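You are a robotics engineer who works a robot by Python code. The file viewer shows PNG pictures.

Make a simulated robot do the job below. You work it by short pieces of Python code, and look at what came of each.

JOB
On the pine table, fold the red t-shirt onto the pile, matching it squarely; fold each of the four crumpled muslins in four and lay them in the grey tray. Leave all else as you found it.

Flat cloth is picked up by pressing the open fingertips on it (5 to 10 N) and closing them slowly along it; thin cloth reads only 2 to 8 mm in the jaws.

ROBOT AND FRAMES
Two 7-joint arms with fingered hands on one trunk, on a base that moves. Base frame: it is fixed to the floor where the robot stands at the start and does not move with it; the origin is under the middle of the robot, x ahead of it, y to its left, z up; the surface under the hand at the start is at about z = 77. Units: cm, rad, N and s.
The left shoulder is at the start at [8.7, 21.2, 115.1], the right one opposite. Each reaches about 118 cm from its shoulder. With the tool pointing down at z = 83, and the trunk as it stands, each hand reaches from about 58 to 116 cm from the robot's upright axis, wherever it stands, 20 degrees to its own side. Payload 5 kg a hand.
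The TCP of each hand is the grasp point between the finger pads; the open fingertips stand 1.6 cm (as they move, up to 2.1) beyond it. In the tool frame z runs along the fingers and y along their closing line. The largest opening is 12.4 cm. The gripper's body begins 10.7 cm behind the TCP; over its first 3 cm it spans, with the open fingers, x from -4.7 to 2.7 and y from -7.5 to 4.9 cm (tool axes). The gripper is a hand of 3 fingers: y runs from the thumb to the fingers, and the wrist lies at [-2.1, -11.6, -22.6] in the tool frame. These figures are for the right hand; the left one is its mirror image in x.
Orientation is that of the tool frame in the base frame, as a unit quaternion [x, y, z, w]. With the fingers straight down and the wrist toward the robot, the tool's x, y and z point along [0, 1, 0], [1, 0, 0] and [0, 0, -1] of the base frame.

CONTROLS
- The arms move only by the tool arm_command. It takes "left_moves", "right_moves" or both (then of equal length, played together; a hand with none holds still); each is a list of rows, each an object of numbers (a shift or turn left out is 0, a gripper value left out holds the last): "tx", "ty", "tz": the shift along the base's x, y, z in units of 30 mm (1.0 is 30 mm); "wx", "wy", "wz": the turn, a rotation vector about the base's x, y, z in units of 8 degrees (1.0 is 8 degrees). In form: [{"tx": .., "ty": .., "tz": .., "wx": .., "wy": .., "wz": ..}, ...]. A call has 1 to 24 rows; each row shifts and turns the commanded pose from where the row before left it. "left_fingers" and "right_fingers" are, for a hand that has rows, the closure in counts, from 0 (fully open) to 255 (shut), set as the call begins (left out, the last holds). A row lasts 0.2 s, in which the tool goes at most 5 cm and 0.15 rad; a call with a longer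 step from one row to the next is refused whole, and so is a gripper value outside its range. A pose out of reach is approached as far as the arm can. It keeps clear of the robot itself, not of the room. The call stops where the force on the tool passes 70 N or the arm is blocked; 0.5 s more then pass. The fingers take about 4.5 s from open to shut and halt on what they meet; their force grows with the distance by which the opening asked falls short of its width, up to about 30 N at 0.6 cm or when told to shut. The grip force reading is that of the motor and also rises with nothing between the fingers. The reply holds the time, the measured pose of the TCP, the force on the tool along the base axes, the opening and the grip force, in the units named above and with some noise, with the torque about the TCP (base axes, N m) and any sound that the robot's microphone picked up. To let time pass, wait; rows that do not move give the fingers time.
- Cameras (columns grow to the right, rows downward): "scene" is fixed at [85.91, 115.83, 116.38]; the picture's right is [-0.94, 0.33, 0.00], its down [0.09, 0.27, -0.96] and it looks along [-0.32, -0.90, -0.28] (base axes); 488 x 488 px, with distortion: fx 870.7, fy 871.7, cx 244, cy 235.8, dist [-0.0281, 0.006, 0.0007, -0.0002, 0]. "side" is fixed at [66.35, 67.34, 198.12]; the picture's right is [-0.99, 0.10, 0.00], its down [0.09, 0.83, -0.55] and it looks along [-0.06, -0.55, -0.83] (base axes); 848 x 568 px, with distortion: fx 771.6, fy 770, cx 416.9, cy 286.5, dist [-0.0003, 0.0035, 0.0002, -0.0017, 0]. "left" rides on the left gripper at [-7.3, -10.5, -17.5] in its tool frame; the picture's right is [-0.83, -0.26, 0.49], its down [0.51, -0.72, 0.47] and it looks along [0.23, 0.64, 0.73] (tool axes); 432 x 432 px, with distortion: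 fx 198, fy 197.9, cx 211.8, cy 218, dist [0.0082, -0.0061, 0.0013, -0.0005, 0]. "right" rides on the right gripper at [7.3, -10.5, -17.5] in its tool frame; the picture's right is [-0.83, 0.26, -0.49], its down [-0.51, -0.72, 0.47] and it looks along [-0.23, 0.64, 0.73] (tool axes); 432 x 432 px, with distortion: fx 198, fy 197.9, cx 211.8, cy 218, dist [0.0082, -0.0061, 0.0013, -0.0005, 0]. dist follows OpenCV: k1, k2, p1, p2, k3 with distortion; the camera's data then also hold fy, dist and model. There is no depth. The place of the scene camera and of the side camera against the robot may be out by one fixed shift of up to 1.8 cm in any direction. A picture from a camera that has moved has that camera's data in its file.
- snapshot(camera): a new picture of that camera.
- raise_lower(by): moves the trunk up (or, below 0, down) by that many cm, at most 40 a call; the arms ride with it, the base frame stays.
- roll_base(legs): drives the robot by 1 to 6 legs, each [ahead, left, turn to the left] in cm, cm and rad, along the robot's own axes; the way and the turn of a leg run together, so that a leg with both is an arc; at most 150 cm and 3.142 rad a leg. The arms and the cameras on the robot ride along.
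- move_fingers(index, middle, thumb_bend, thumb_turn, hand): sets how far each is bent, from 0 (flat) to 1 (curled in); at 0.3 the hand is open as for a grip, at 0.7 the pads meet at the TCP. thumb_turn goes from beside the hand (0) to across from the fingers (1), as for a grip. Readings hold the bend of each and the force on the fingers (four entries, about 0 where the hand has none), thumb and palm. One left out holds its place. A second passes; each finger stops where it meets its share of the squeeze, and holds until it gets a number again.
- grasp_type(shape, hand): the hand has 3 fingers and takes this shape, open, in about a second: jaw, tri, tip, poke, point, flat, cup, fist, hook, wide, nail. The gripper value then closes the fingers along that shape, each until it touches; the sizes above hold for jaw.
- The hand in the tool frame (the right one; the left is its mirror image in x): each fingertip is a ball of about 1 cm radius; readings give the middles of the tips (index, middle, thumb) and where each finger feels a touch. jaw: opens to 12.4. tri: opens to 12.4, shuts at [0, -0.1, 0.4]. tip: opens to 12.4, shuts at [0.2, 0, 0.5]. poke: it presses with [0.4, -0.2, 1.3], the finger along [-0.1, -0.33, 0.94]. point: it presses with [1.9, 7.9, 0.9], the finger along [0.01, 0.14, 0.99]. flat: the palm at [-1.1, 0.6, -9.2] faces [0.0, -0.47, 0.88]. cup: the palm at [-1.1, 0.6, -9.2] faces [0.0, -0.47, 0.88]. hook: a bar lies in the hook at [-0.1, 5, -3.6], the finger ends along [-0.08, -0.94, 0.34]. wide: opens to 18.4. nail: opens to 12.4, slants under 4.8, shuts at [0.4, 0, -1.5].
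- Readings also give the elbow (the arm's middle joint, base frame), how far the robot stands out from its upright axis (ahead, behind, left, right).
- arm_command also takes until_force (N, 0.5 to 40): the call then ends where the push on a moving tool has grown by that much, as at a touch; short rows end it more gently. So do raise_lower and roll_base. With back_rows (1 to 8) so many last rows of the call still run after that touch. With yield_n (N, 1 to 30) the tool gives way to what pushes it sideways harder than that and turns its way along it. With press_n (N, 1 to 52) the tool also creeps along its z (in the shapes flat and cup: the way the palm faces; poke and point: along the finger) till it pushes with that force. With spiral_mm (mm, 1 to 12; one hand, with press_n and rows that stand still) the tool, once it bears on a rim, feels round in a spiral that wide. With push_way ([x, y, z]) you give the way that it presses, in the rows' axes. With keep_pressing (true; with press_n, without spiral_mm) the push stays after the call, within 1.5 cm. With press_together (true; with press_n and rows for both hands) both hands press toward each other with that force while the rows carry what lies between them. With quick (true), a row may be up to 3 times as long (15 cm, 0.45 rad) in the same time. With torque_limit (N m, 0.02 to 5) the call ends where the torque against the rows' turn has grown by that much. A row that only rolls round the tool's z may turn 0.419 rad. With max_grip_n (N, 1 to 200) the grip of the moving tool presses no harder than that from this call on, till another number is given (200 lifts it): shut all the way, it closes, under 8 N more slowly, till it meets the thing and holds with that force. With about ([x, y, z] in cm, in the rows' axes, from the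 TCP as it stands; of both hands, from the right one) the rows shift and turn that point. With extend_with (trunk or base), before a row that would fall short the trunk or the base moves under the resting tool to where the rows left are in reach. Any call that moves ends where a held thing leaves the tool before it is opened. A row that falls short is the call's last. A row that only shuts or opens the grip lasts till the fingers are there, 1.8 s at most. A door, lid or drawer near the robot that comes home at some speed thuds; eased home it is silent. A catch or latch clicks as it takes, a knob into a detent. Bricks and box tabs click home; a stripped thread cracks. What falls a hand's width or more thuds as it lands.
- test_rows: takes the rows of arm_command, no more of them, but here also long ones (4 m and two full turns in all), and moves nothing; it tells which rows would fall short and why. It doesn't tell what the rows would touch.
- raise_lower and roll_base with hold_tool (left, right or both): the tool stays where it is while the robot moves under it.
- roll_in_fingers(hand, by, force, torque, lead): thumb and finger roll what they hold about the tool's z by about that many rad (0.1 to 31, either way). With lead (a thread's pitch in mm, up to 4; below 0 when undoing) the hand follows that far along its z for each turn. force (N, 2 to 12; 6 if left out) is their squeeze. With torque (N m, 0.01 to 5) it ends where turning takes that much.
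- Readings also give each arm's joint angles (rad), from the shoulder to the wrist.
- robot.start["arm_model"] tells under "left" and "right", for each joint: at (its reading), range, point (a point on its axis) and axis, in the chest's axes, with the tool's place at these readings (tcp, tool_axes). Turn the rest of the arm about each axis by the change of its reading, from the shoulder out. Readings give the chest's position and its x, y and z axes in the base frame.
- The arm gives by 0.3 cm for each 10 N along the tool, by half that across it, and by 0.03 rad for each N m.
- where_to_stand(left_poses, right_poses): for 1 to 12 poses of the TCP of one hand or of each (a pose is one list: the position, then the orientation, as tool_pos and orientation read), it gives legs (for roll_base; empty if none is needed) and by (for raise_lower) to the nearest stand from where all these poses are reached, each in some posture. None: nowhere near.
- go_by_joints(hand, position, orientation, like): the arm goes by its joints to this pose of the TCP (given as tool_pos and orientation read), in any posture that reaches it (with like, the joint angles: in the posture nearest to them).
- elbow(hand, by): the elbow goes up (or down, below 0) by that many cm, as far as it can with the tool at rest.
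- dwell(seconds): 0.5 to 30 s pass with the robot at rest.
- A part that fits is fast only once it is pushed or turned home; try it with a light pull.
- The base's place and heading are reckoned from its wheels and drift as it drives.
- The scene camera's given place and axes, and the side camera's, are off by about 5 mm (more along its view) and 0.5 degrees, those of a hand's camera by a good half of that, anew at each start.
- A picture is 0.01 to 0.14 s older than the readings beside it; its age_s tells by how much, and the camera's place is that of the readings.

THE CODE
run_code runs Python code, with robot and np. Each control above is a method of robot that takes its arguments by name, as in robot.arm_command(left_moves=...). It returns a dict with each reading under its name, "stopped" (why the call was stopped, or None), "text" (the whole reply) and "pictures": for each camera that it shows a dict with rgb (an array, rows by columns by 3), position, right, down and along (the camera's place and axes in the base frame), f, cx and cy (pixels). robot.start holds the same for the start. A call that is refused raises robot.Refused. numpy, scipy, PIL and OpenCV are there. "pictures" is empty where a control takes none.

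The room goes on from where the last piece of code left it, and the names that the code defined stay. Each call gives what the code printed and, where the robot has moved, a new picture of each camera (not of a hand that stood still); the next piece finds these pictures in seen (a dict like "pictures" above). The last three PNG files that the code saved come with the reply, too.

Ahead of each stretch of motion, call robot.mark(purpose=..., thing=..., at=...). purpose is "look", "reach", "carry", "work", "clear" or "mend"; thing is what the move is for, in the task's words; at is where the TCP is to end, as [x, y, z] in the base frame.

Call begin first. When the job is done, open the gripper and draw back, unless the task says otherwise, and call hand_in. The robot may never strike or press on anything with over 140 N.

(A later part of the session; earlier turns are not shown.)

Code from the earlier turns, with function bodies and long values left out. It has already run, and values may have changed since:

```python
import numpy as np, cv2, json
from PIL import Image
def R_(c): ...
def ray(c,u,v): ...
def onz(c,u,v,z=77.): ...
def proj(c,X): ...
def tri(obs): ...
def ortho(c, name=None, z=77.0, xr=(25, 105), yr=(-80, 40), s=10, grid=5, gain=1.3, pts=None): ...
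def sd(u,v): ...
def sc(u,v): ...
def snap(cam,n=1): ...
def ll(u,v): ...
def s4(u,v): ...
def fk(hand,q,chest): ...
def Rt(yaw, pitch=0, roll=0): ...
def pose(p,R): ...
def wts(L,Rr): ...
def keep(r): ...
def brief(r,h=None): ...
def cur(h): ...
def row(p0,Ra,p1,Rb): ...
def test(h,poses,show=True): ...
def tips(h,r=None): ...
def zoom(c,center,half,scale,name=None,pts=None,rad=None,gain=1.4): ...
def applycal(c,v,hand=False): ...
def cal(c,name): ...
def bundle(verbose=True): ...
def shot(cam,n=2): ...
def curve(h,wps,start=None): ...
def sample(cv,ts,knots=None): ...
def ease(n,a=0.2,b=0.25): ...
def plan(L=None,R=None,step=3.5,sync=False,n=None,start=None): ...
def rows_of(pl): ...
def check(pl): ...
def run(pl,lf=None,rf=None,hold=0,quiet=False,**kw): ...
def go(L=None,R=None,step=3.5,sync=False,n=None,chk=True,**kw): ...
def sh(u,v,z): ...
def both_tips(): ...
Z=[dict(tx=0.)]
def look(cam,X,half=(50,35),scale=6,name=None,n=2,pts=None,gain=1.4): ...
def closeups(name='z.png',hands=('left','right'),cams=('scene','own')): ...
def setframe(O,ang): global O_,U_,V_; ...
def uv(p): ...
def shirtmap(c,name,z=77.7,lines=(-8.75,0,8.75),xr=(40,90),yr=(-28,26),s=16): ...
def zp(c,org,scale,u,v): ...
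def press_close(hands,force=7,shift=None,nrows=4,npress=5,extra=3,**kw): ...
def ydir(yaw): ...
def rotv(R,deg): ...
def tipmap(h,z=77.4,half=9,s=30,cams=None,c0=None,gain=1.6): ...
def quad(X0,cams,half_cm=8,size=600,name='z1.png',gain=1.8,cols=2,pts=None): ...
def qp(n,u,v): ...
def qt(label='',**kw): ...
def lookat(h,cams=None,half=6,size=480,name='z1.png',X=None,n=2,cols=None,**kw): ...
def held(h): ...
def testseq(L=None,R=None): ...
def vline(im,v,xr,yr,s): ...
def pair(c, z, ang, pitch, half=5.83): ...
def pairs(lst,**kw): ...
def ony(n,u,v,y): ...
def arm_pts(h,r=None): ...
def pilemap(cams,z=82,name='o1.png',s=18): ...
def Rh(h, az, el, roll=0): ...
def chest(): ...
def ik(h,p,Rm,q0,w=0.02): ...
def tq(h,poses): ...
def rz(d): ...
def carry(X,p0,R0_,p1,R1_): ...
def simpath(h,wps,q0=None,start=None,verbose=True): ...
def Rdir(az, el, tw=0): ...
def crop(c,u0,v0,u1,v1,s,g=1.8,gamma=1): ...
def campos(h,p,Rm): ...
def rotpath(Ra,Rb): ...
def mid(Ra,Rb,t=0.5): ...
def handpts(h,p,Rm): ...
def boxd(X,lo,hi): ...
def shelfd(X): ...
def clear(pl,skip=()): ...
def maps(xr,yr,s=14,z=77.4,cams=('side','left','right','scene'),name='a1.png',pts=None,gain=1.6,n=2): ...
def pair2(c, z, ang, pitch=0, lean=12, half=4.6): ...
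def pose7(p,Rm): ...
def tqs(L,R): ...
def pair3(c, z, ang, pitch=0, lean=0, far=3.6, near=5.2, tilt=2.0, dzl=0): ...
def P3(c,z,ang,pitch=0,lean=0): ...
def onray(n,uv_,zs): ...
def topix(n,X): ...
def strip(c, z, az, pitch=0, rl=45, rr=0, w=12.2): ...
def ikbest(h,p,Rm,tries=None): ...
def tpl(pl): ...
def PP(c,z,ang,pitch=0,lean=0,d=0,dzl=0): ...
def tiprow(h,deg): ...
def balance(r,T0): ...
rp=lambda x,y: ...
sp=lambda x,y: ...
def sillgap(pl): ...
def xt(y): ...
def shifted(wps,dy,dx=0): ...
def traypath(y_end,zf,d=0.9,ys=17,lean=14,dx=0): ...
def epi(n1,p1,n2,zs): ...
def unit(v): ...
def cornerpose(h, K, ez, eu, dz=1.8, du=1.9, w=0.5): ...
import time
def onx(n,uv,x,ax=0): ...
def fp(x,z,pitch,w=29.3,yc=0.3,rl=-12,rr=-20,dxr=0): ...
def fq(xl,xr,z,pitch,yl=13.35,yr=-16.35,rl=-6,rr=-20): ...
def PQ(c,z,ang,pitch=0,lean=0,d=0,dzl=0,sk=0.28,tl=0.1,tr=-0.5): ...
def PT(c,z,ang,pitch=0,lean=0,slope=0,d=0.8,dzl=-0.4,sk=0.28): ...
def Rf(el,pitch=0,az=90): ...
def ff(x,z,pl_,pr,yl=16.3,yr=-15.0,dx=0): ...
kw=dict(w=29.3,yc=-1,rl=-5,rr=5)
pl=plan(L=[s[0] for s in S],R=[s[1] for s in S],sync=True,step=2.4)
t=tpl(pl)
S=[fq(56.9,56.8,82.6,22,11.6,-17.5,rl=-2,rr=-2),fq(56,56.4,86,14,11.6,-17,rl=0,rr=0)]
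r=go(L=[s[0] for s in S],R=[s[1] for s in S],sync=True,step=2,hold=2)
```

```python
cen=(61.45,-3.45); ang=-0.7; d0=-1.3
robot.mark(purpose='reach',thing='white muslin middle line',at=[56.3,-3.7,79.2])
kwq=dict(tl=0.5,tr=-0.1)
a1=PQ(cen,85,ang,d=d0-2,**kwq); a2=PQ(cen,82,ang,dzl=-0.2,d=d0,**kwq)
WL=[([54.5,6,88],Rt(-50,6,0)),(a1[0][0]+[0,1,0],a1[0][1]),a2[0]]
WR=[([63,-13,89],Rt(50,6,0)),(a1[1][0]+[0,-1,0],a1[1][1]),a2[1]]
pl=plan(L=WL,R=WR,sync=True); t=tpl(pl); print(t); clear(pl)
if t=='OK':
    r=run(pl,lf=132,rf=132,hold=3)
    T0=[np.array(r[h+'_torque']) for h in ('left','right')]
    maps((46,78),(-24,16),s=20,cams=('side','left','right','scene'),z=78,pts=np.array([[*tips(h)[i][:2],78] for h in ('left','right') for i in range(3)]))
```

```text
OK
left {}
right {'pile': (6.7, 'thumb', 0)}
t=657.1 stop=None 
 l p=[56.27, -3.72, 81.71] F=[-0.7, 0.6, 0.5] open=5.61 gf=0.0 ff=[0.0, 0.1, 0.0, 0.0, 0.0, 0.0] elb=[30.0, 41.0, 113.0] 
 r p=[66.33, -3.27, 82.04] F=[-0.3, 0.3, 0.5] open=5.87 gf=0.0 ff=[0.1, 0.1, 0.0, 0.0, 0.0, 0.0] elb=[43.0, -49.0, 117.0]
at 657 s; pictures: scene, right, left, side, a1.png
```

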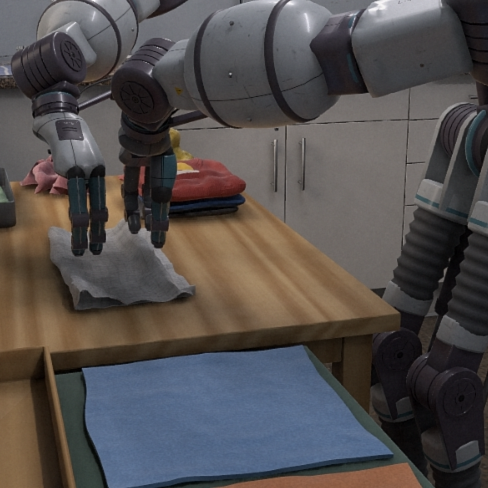

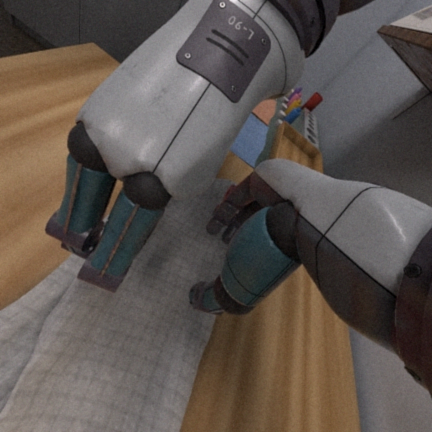

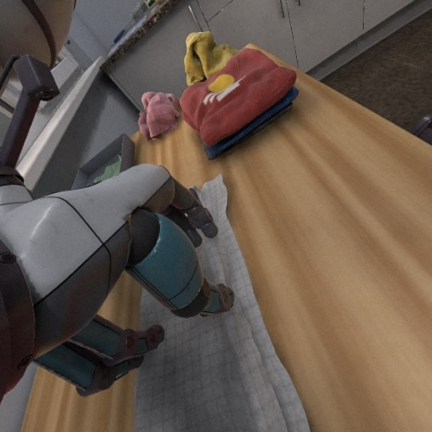

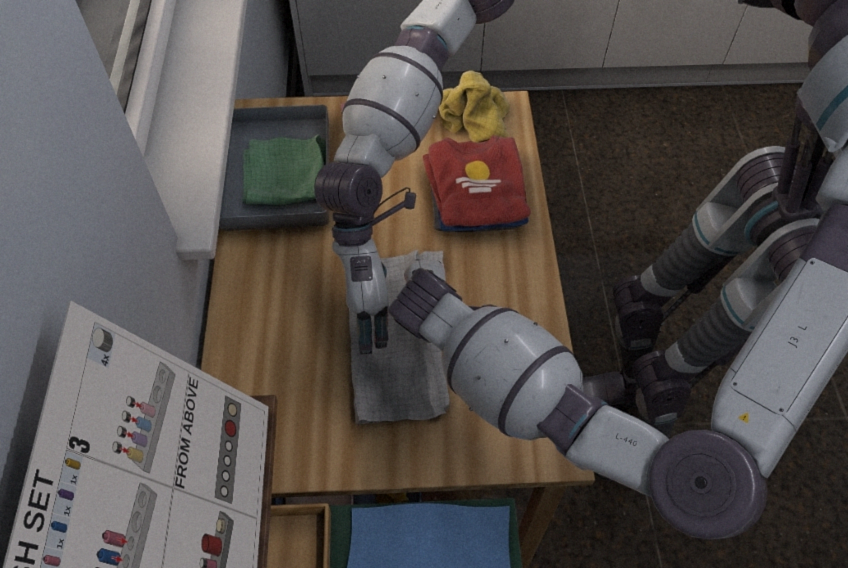

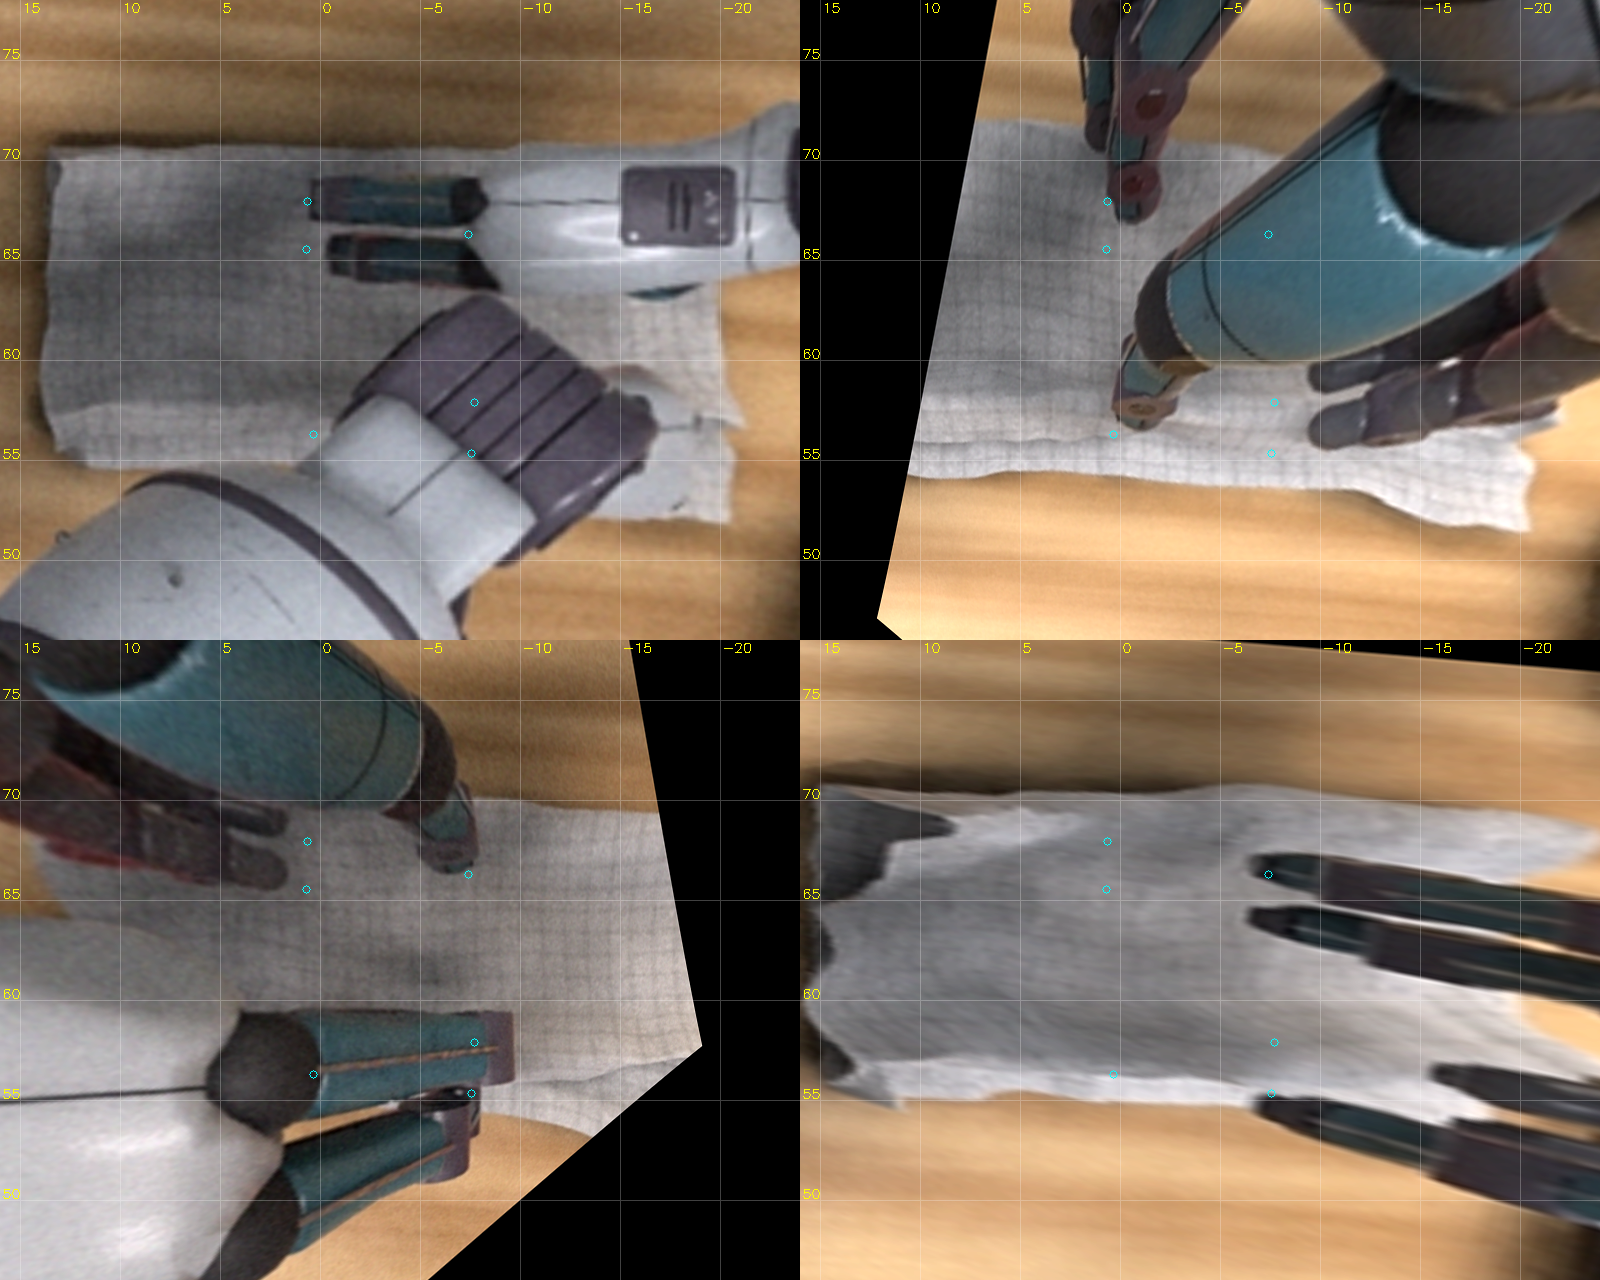

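```python
print(cur('left'),cur('right'))
print(T0)
```

```text
(array([56.27, -3.72, 81.71]), array([[ 0.999964  , -0.00601784,  0.00598184],
       [-0.00598184, -0.999964  , -0.00601784],
       [ 0.00601784,  0.00598184, -0.999964  ]])) (array([66.33, -3.27, 82.04]), array([[-0.999942  ,  0.01000767,  0.00397987],
       [ 0.00999167,  0.999942  , -0.00401987],
       [-0.00401987, -0.00397987, -0.999984  ]]))
[array([-0.06, -0.13,  0.08]), array([-0.06, -0.02, -0.05])]
at 657 s; pictures: none, as the robot has not moved
```

```python
cs={n:shot(n,2) for n in ['side','scene','left','right']}
Image.fromarray(cs['side']['rgb']).save('s1.png')
quad(np.array([61.4,-3.4,77.5]),cs,half_cm=20,size=700,name='z1.png')
maps((45,80),(-25,20),s=14,name='a1.png')
```

```text
at 657 s; pictures: s1.png, z1.png, a1.png
```

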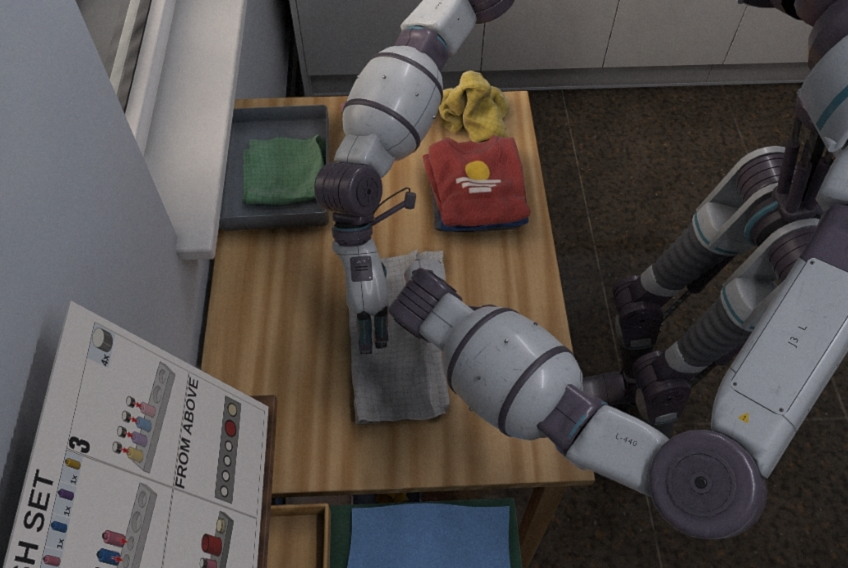

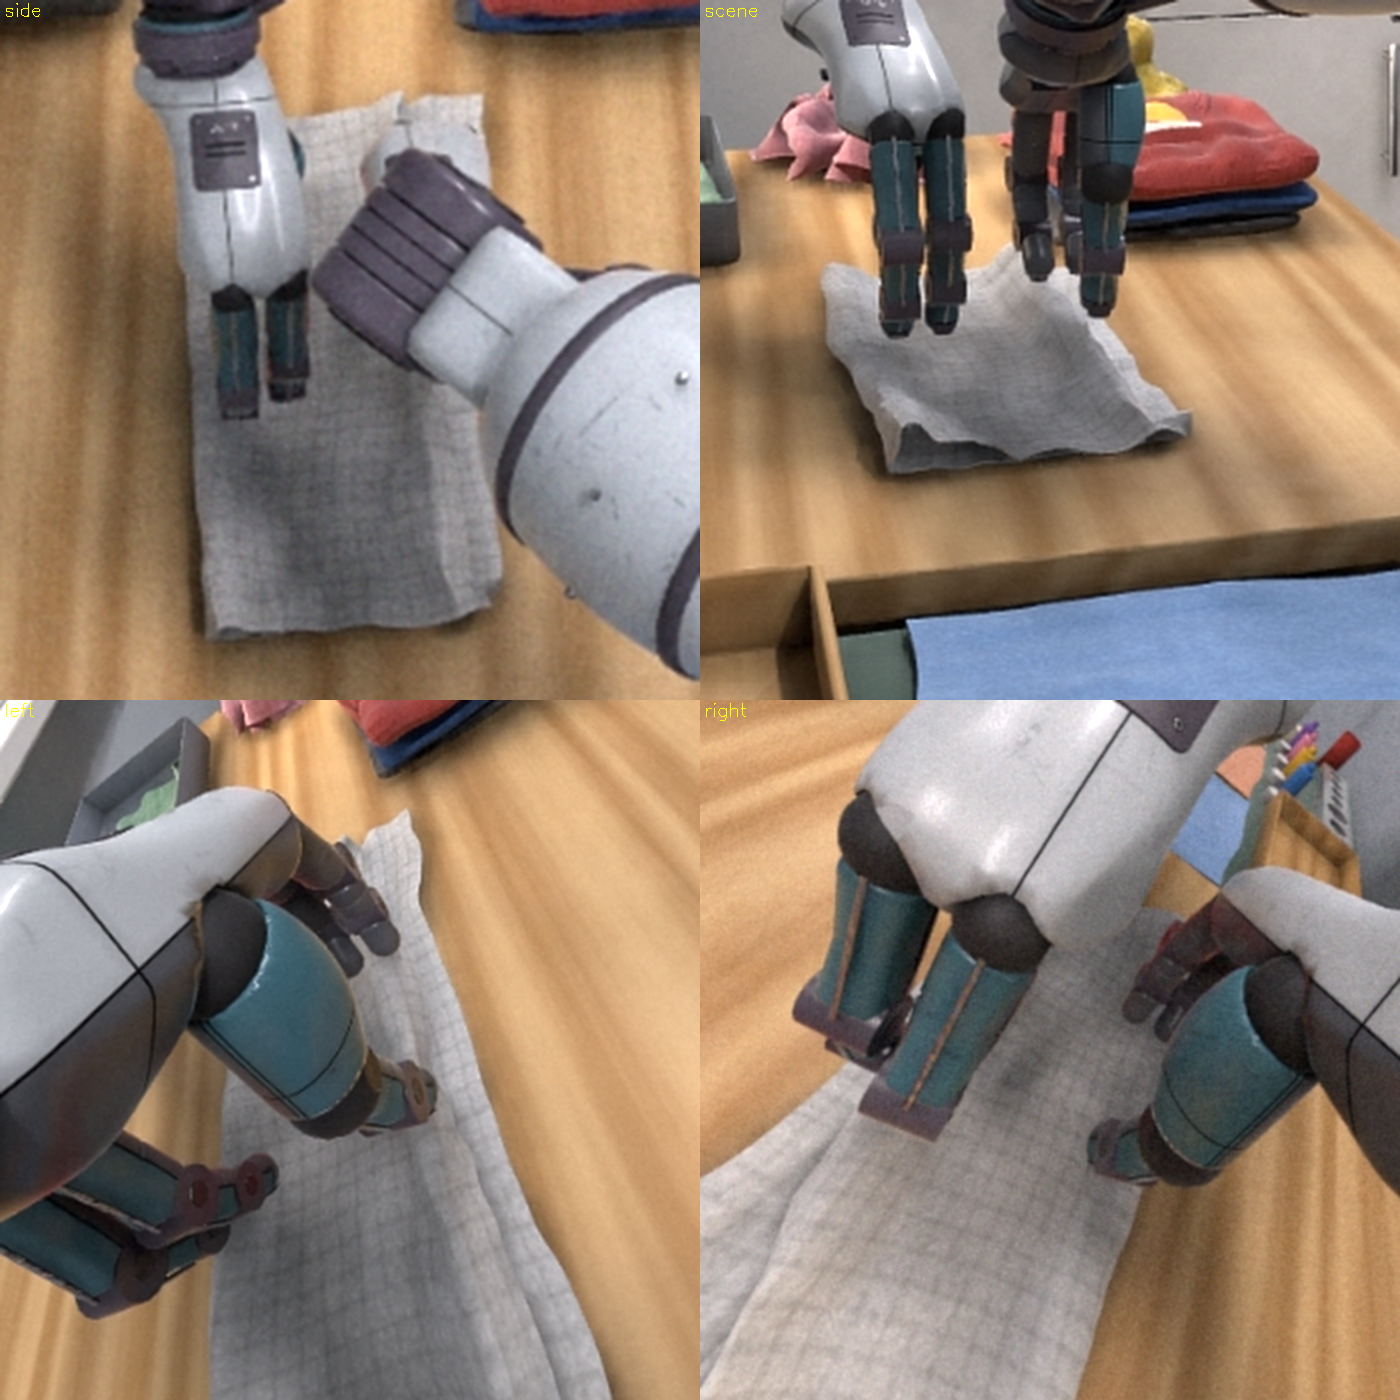

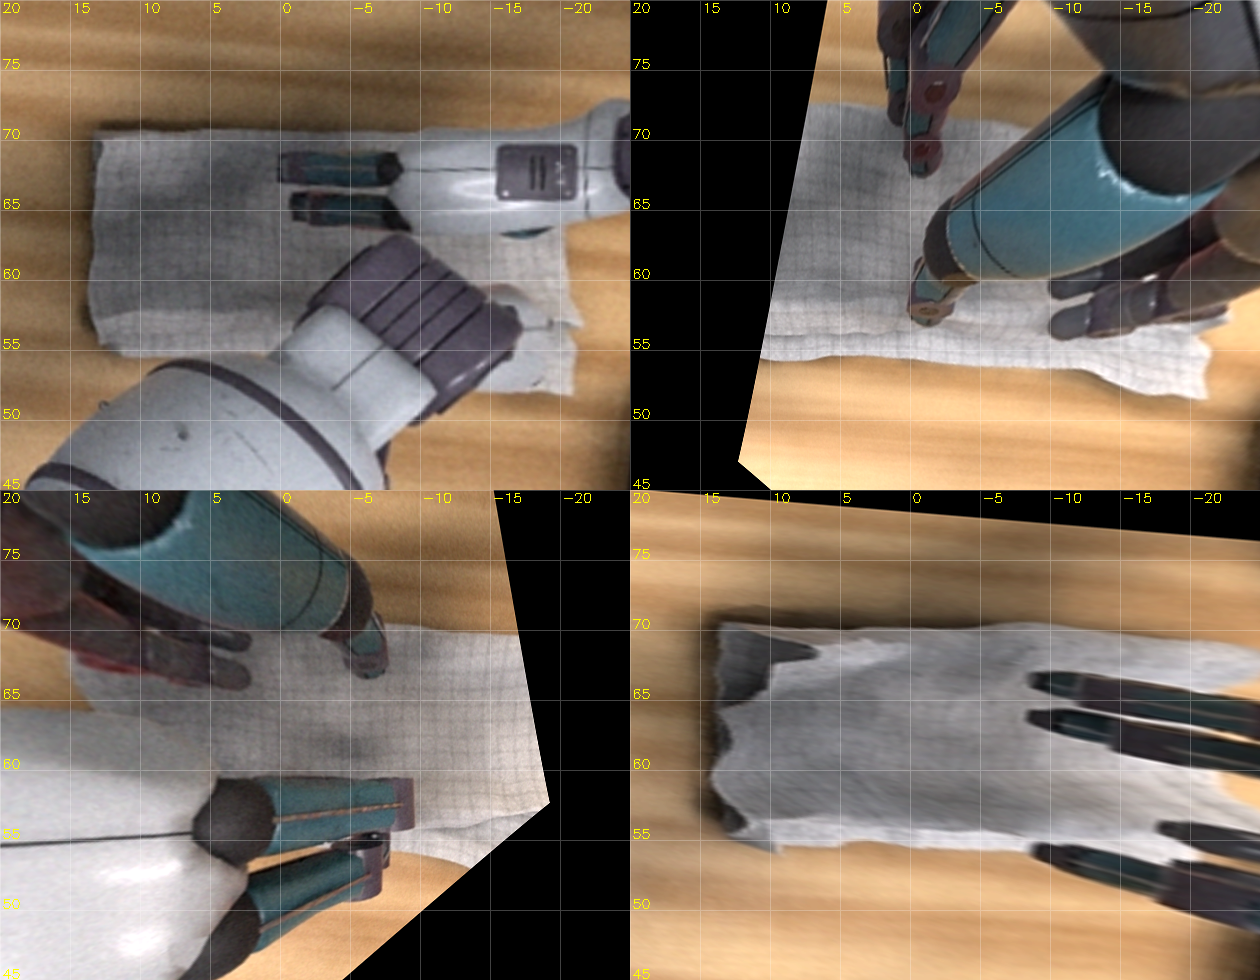

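```python
a3=PQ(cen,79.4,ang,dzl=-0.3,d=d0,**kwq)
robot.mark(purpose='work',thing='white muslin',at=[float(v) for v in a3[1][0]])
go(L=[a3[0]],R=[a3[1]],n=3)
r=keep(robot.arm_command(left_moves=Z*5,right_moves=Z*5,press_n=9)); brief(r); balance(r,T0)
print(r['left_fingertips'],r['right_fingertips'])
```

```text
t=658.1 stop=None 
 l p=[56.34, -3.7, 79.19] F=[-0.7, 0.5, 0.8] open=5.61 gf=0.1 ff=[0.1, 0.0, 0.1, 0.0, 0.0, 0.0] elb=[30.0, 40.0, 112.0] 
 r p=[66.32, -3.2, 79.47] F=[-0.5, 0.0, 0.6] open=5.87 gf=0.0 ff=[0.0, 0.0, 0.0, 0.0, 0.0, 0.1] elb=[43.0, -48.0, 115.0]
t=659.6 stop=None 
 l p=[56.27, -3.72, 78.44] F=[0.1, 0.0, 10.7] open=5.94 gf=0.0 ff=[0.0, 0.0, 0.1, 0.0, 0.0, 0.0] elb=[30.0, 40.0, 112.0] 
 r p=[66.28, -3.14, 78.84] F=[-0.2, -1.1, 12.5] open=5.87 gf=0.1 ff=[0.0, 0.1, 0.0, 0.1, 0.0, 0.0] elb=[43.0, -48.0, 115.0]
left contact at tool x,y = 0.9 -2.4 F [  0.1   0.1 -10.7] tilt 0.46 roll -0.11
right contact at tool x,y = -0.9 -1.3 F [  0.2  -1.1 -12.5] tilt -0.12 roll 0.23
[[-0.92, 3.88, 0.52], [1.59, 3.94, 0.54], [0.12, -4.11, 0.39]] [[0.85, 3.92, 0.51], [-1.57, 3.92, 0.5], [0.04, -4.11, 0.39]]
at 660 s; pictures: scene, right, left, side
```

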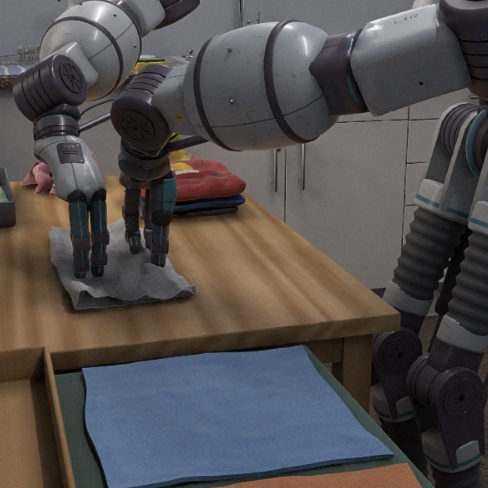

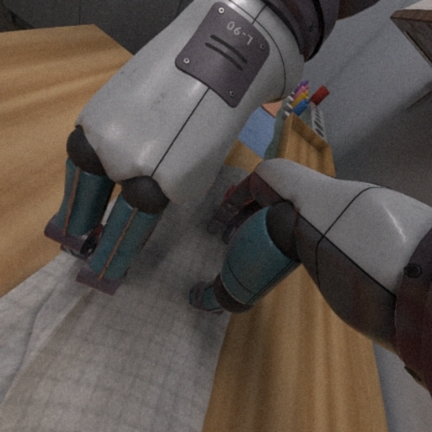

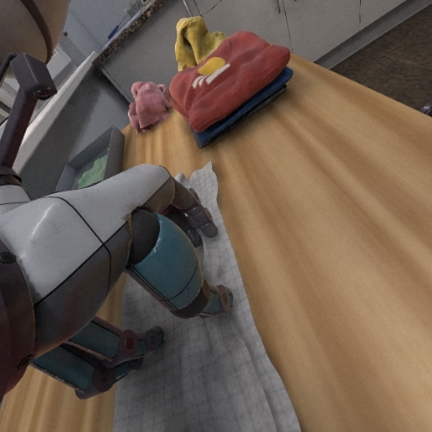

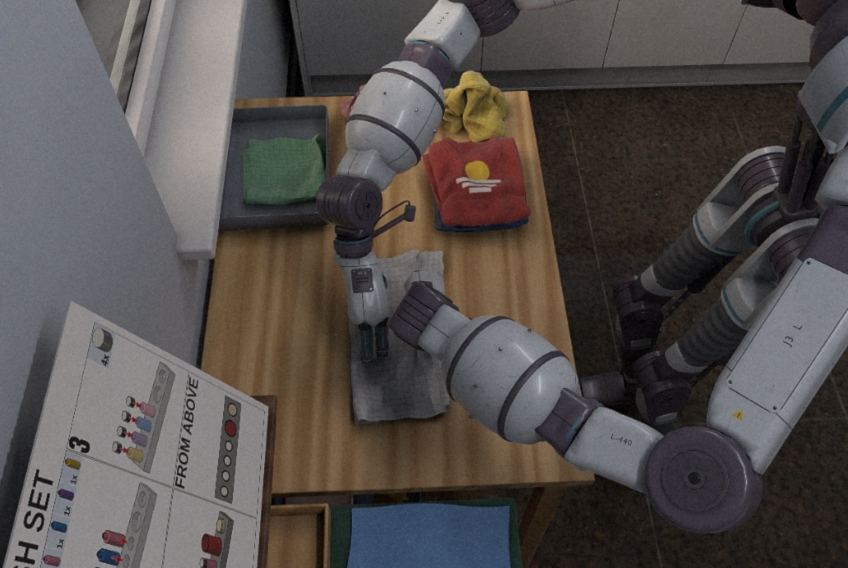

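```python
def tiprow2(h,deg,roll=0):
    Rm=cur(h)[1]; w=(Rm[:,0]*deg+Rm[:,1]*roll)/8
    return dict(wx=float(w[0]),wy=float(w[1]),wz=float(w[2]))
# roll about tool y: +roll moves tool +x side toward -z (up), so -x side (left index) lowers
r=keep(robot.arm_command(left_moves=[tiprow2('left',0.2,0.8)]+Z*3,right_moves=[tiprow2('right',0.12,0)]+Z*3,press_n=9.5)); brief(r); balance(r,T0)
for k in r:
    if 'touch' in k or 'finger forces' in k: print(k,r[k])
```

```text
t=660.5 stop=None 
 l p=[56.34, -3.72, 78.42] F=[-0.3, -0.1, 9.4] open=6.01 gf=0.1 ff=[0.0, 0.1, 0.0, 0.1, 0.0, 0.0] elb=[30.0, 40.0, 112.0] 
 r p=[66.27, -3.16, 78.82] F=[0.0, -1.0, 7.5] open=5.97 gf=0.0 ff=[0.1, 0.0, 0.0, 0.1, 0.0, 0.0] elb=[43.0, -48.0, 115.0]
left contact at tool x,y = 0.8 -2.8 F [-0.2  0.1 -9.4] tilt 0.22 roll 0.57
right contact at tool x,y = -1.7 1.9 F [-0.  -1.  -7.5] tilt 0.00 roll 0.00
left_finger forces [0.0, 0.1, 0.0, 0.1, 0.0, 0.0]
right_finger forces [0.1, 0.0, 0.0, 0.1, 0.0, 0.0]
at 661 s; pictures: scene, side
```

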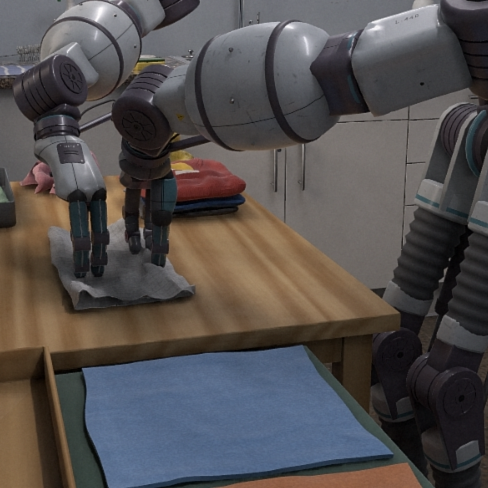

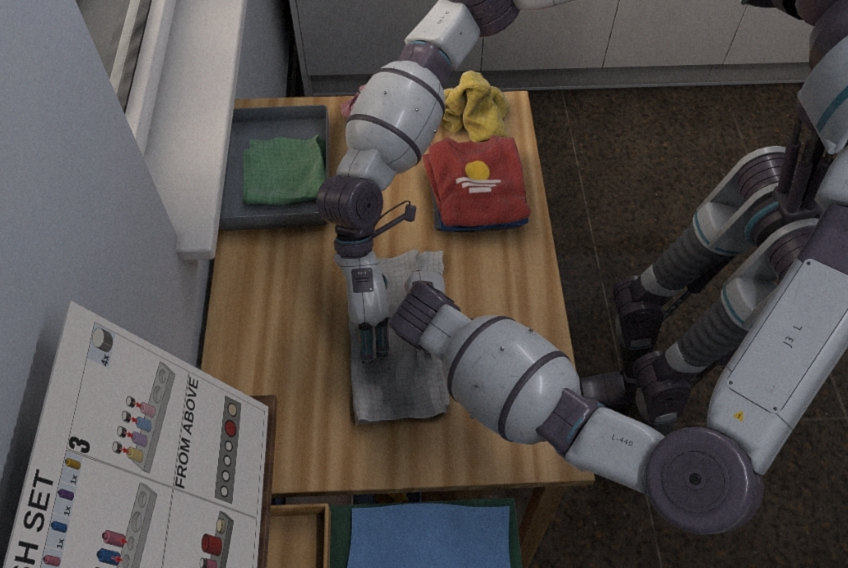

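```python
r=keep(robot.arm_command(left_moves=[tiprow2('left',0.3,0)]+Z*2,right_moves=Z*3,press_n=9.5)); brief(r); balance(r,T0)
```

```text
t=661.6 stop=None 
 l p=[56.34, -3.71, 78.42] F=[-0.6, 0.3, 8.8] open=6.01 gf=0.0 ff=[0.2, 0.1, 0.0, 0.1, 0.1, 0.0] elb=[30.0, 40.0, 112.0] 
 r p=[66.28, -3.15, 78.84] F=[-0.6, -0.2, 9.4] open=5.94 gf=0.0 ff=[0.0, 0.1, 0.0, 0.0, 0.0, 0.0] elb=[43.0, -48.0, 115.0]
left contact at tool x,y = 0.6 -1.7 F [-0.5 -0.3 -8.8] tilt -0.12 roll 0.92
right contact at tool x,y = -0.8 -2.0 F [ 0.6 -0.2 -9.4] tilt 0.00 roll 0.00
at 662 s; pictures: scene, side
```

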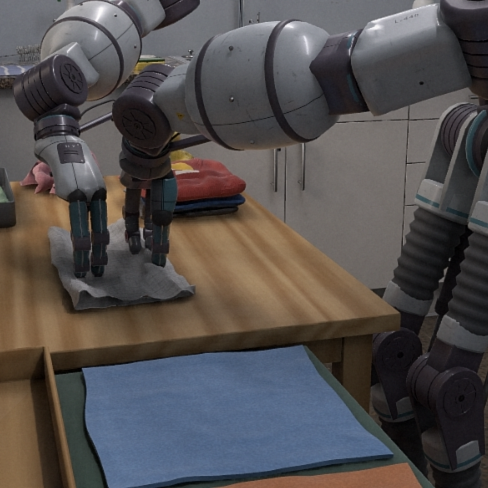

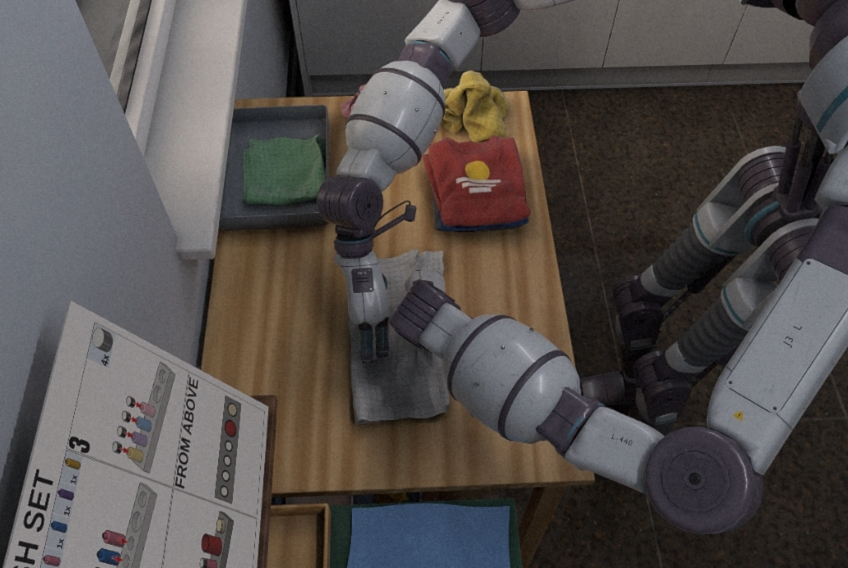

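```python
r=keep(robot.arm_command(left_moves=[tiprow2('left',0.3,0)]+Z*8,right_moves=[tiprow2('right',0.15,0)]+Z*8,left_fingers=255,right_fingers=255,press_n=9.5)); brief(r); balance(r,T0)
print(r['left_fingertips'],r['right_fingertips'])
cs={n:shot(n,2) for n in ['side','scene','left','right']}
quad(np.array([61.4,-3.4,78.5]),cs,half_cm=14,size=700,name='z1.png')
```

```text
t=663.9 stop=None 
 l p=[56.3, -3.64, 78.45] F=[-1.0, 2.3, 9.0] open=0.76 gf=0.1 ff=[0.2, 0.1, 0.0, 0.1, 1.0, 0.1] elb=[30.0, 40.0, 112.0] 
 r p=[66.35, -3.19, 78.88] F=[-1.1, -1.0, 10.0] open=0.59 gf=0.0 ff=[0.1, 0.0, 0.0, 0.0, 0.0, 0.0] elb=[43.0, -48.0, 115.0]
left contact at tool x,y = 0.2 -2.8 F [-0.9 -2.3 -9. ] tilt -0.24 roll 0.80
right contact at tool x,y = -0.4 -2.5 F [  1.1  -1.1 -10. ] tilt -0.57 roll -0.12
[[-0.86, 1.06, 0.47], [1.56, 1.05, 0.52], [0.1, -1.93, 0.42]] [[0.77, 1.05, 0.58], [-1.46, 0.8, 0.45], [0.02, -2.29, 0.44]]
at 666 s; pictures: scene, right, left, side, z1.png
```

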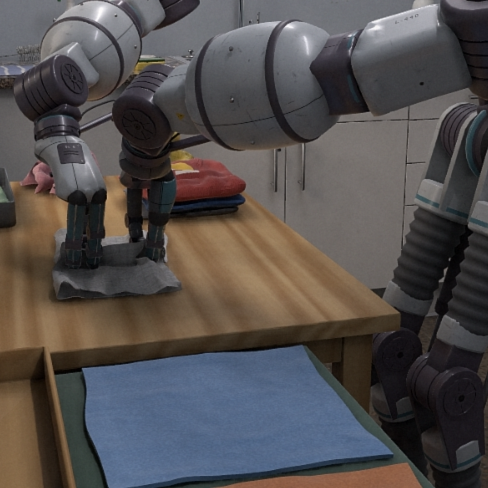

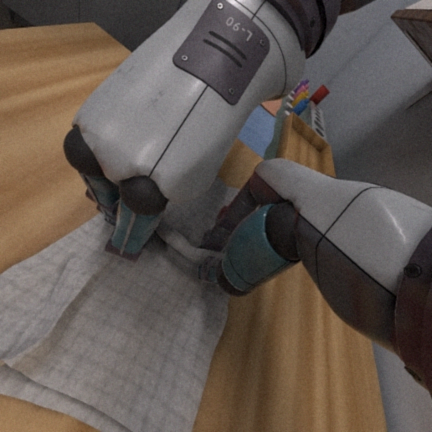

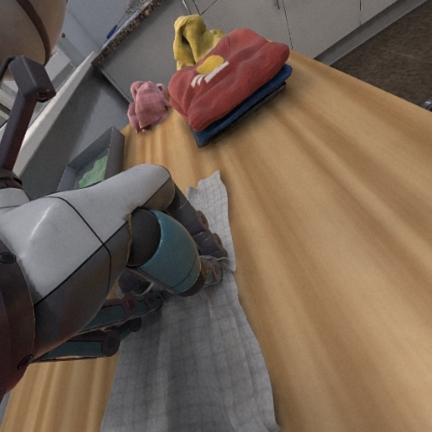

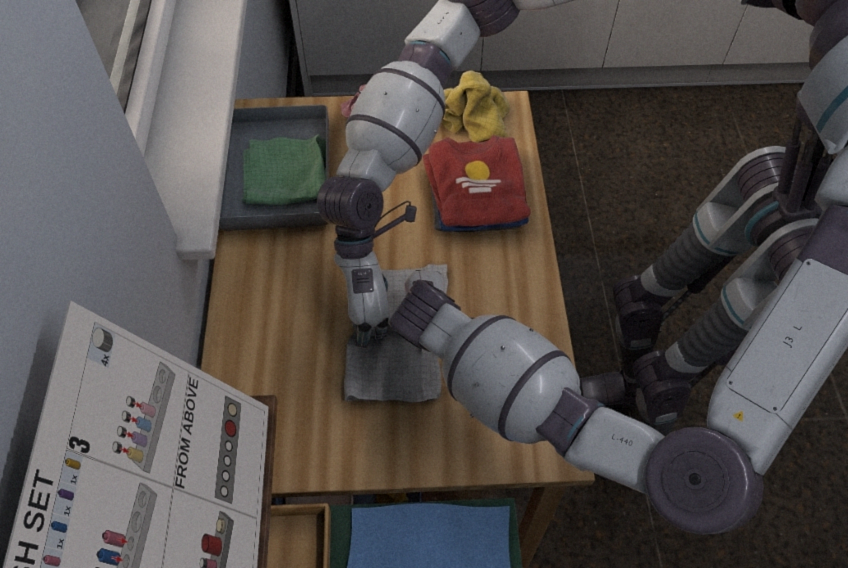

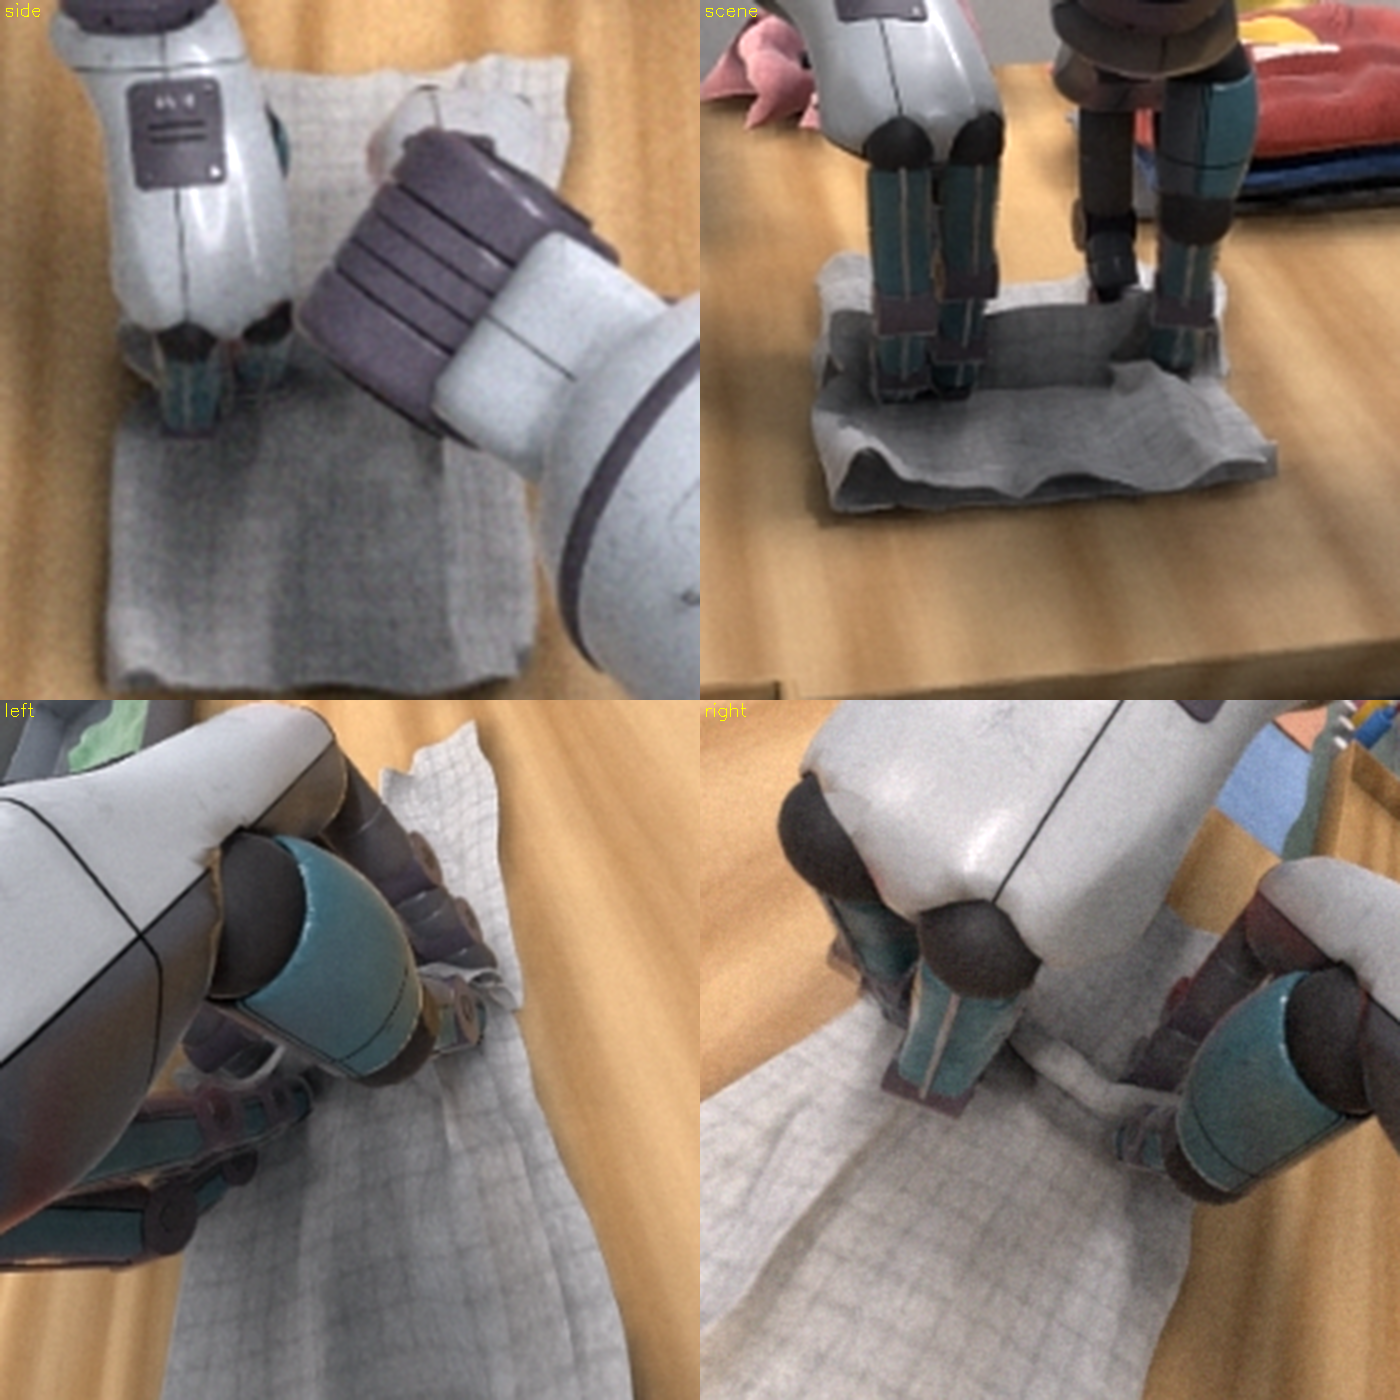

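```python
maps((45,80),(-25,20),s=14,name='a1.png')
a4=PQ(cen,83.5,ang,dzl=-0.3,d=d0+0.8,tl=0,tr=-0.3)
robot.mark(purpose='carry',thing='white muslin',at=[float(v) for v in a4[1][0]])
r=go(L=[a4[0]],R=[a4[1]],n=6,hold=1)
print(r['left_fingertips'],r['right_fingertips'])
cs={n:shot(n,2) for n in ['side','scene','left','right']}
quad(np.array([61.4,-3.4,80.5]),cs,half_cm=14,size=700,name='z1.png')
```

```text
t=667.4 stop=None 
 l p=[56.75, -3.69, 82.87] F=[-1.0, 0.5, 0.2] open=0.00 gf=30.3 ff=[0.1, 0.0, 0.0, 0.0, 0.0, 0.0] elb=[30.0, 41.0, 113.0] 
 r p=[65.87, -3.29, 83.09] F=[-0.4, 0.5, 0.1] open=0.00 gf=29.5 ff=[0.0, 0.1, 0.0, 0.1, 0.0, 0.0] elb=[43.0, -50.0, 117.0]
[[-0.82, 0.37, 0.55], [1.58, 0.32, 0.35], [0.22, -1.18, 0.29]] [[0.92, 0.12, 0.52], [-1.57, -0.1, 0.31], [-0.03, -1.55, 0.34]]
at 667 s; pictures: scene, right, left, side, a1.png, z1.png
```

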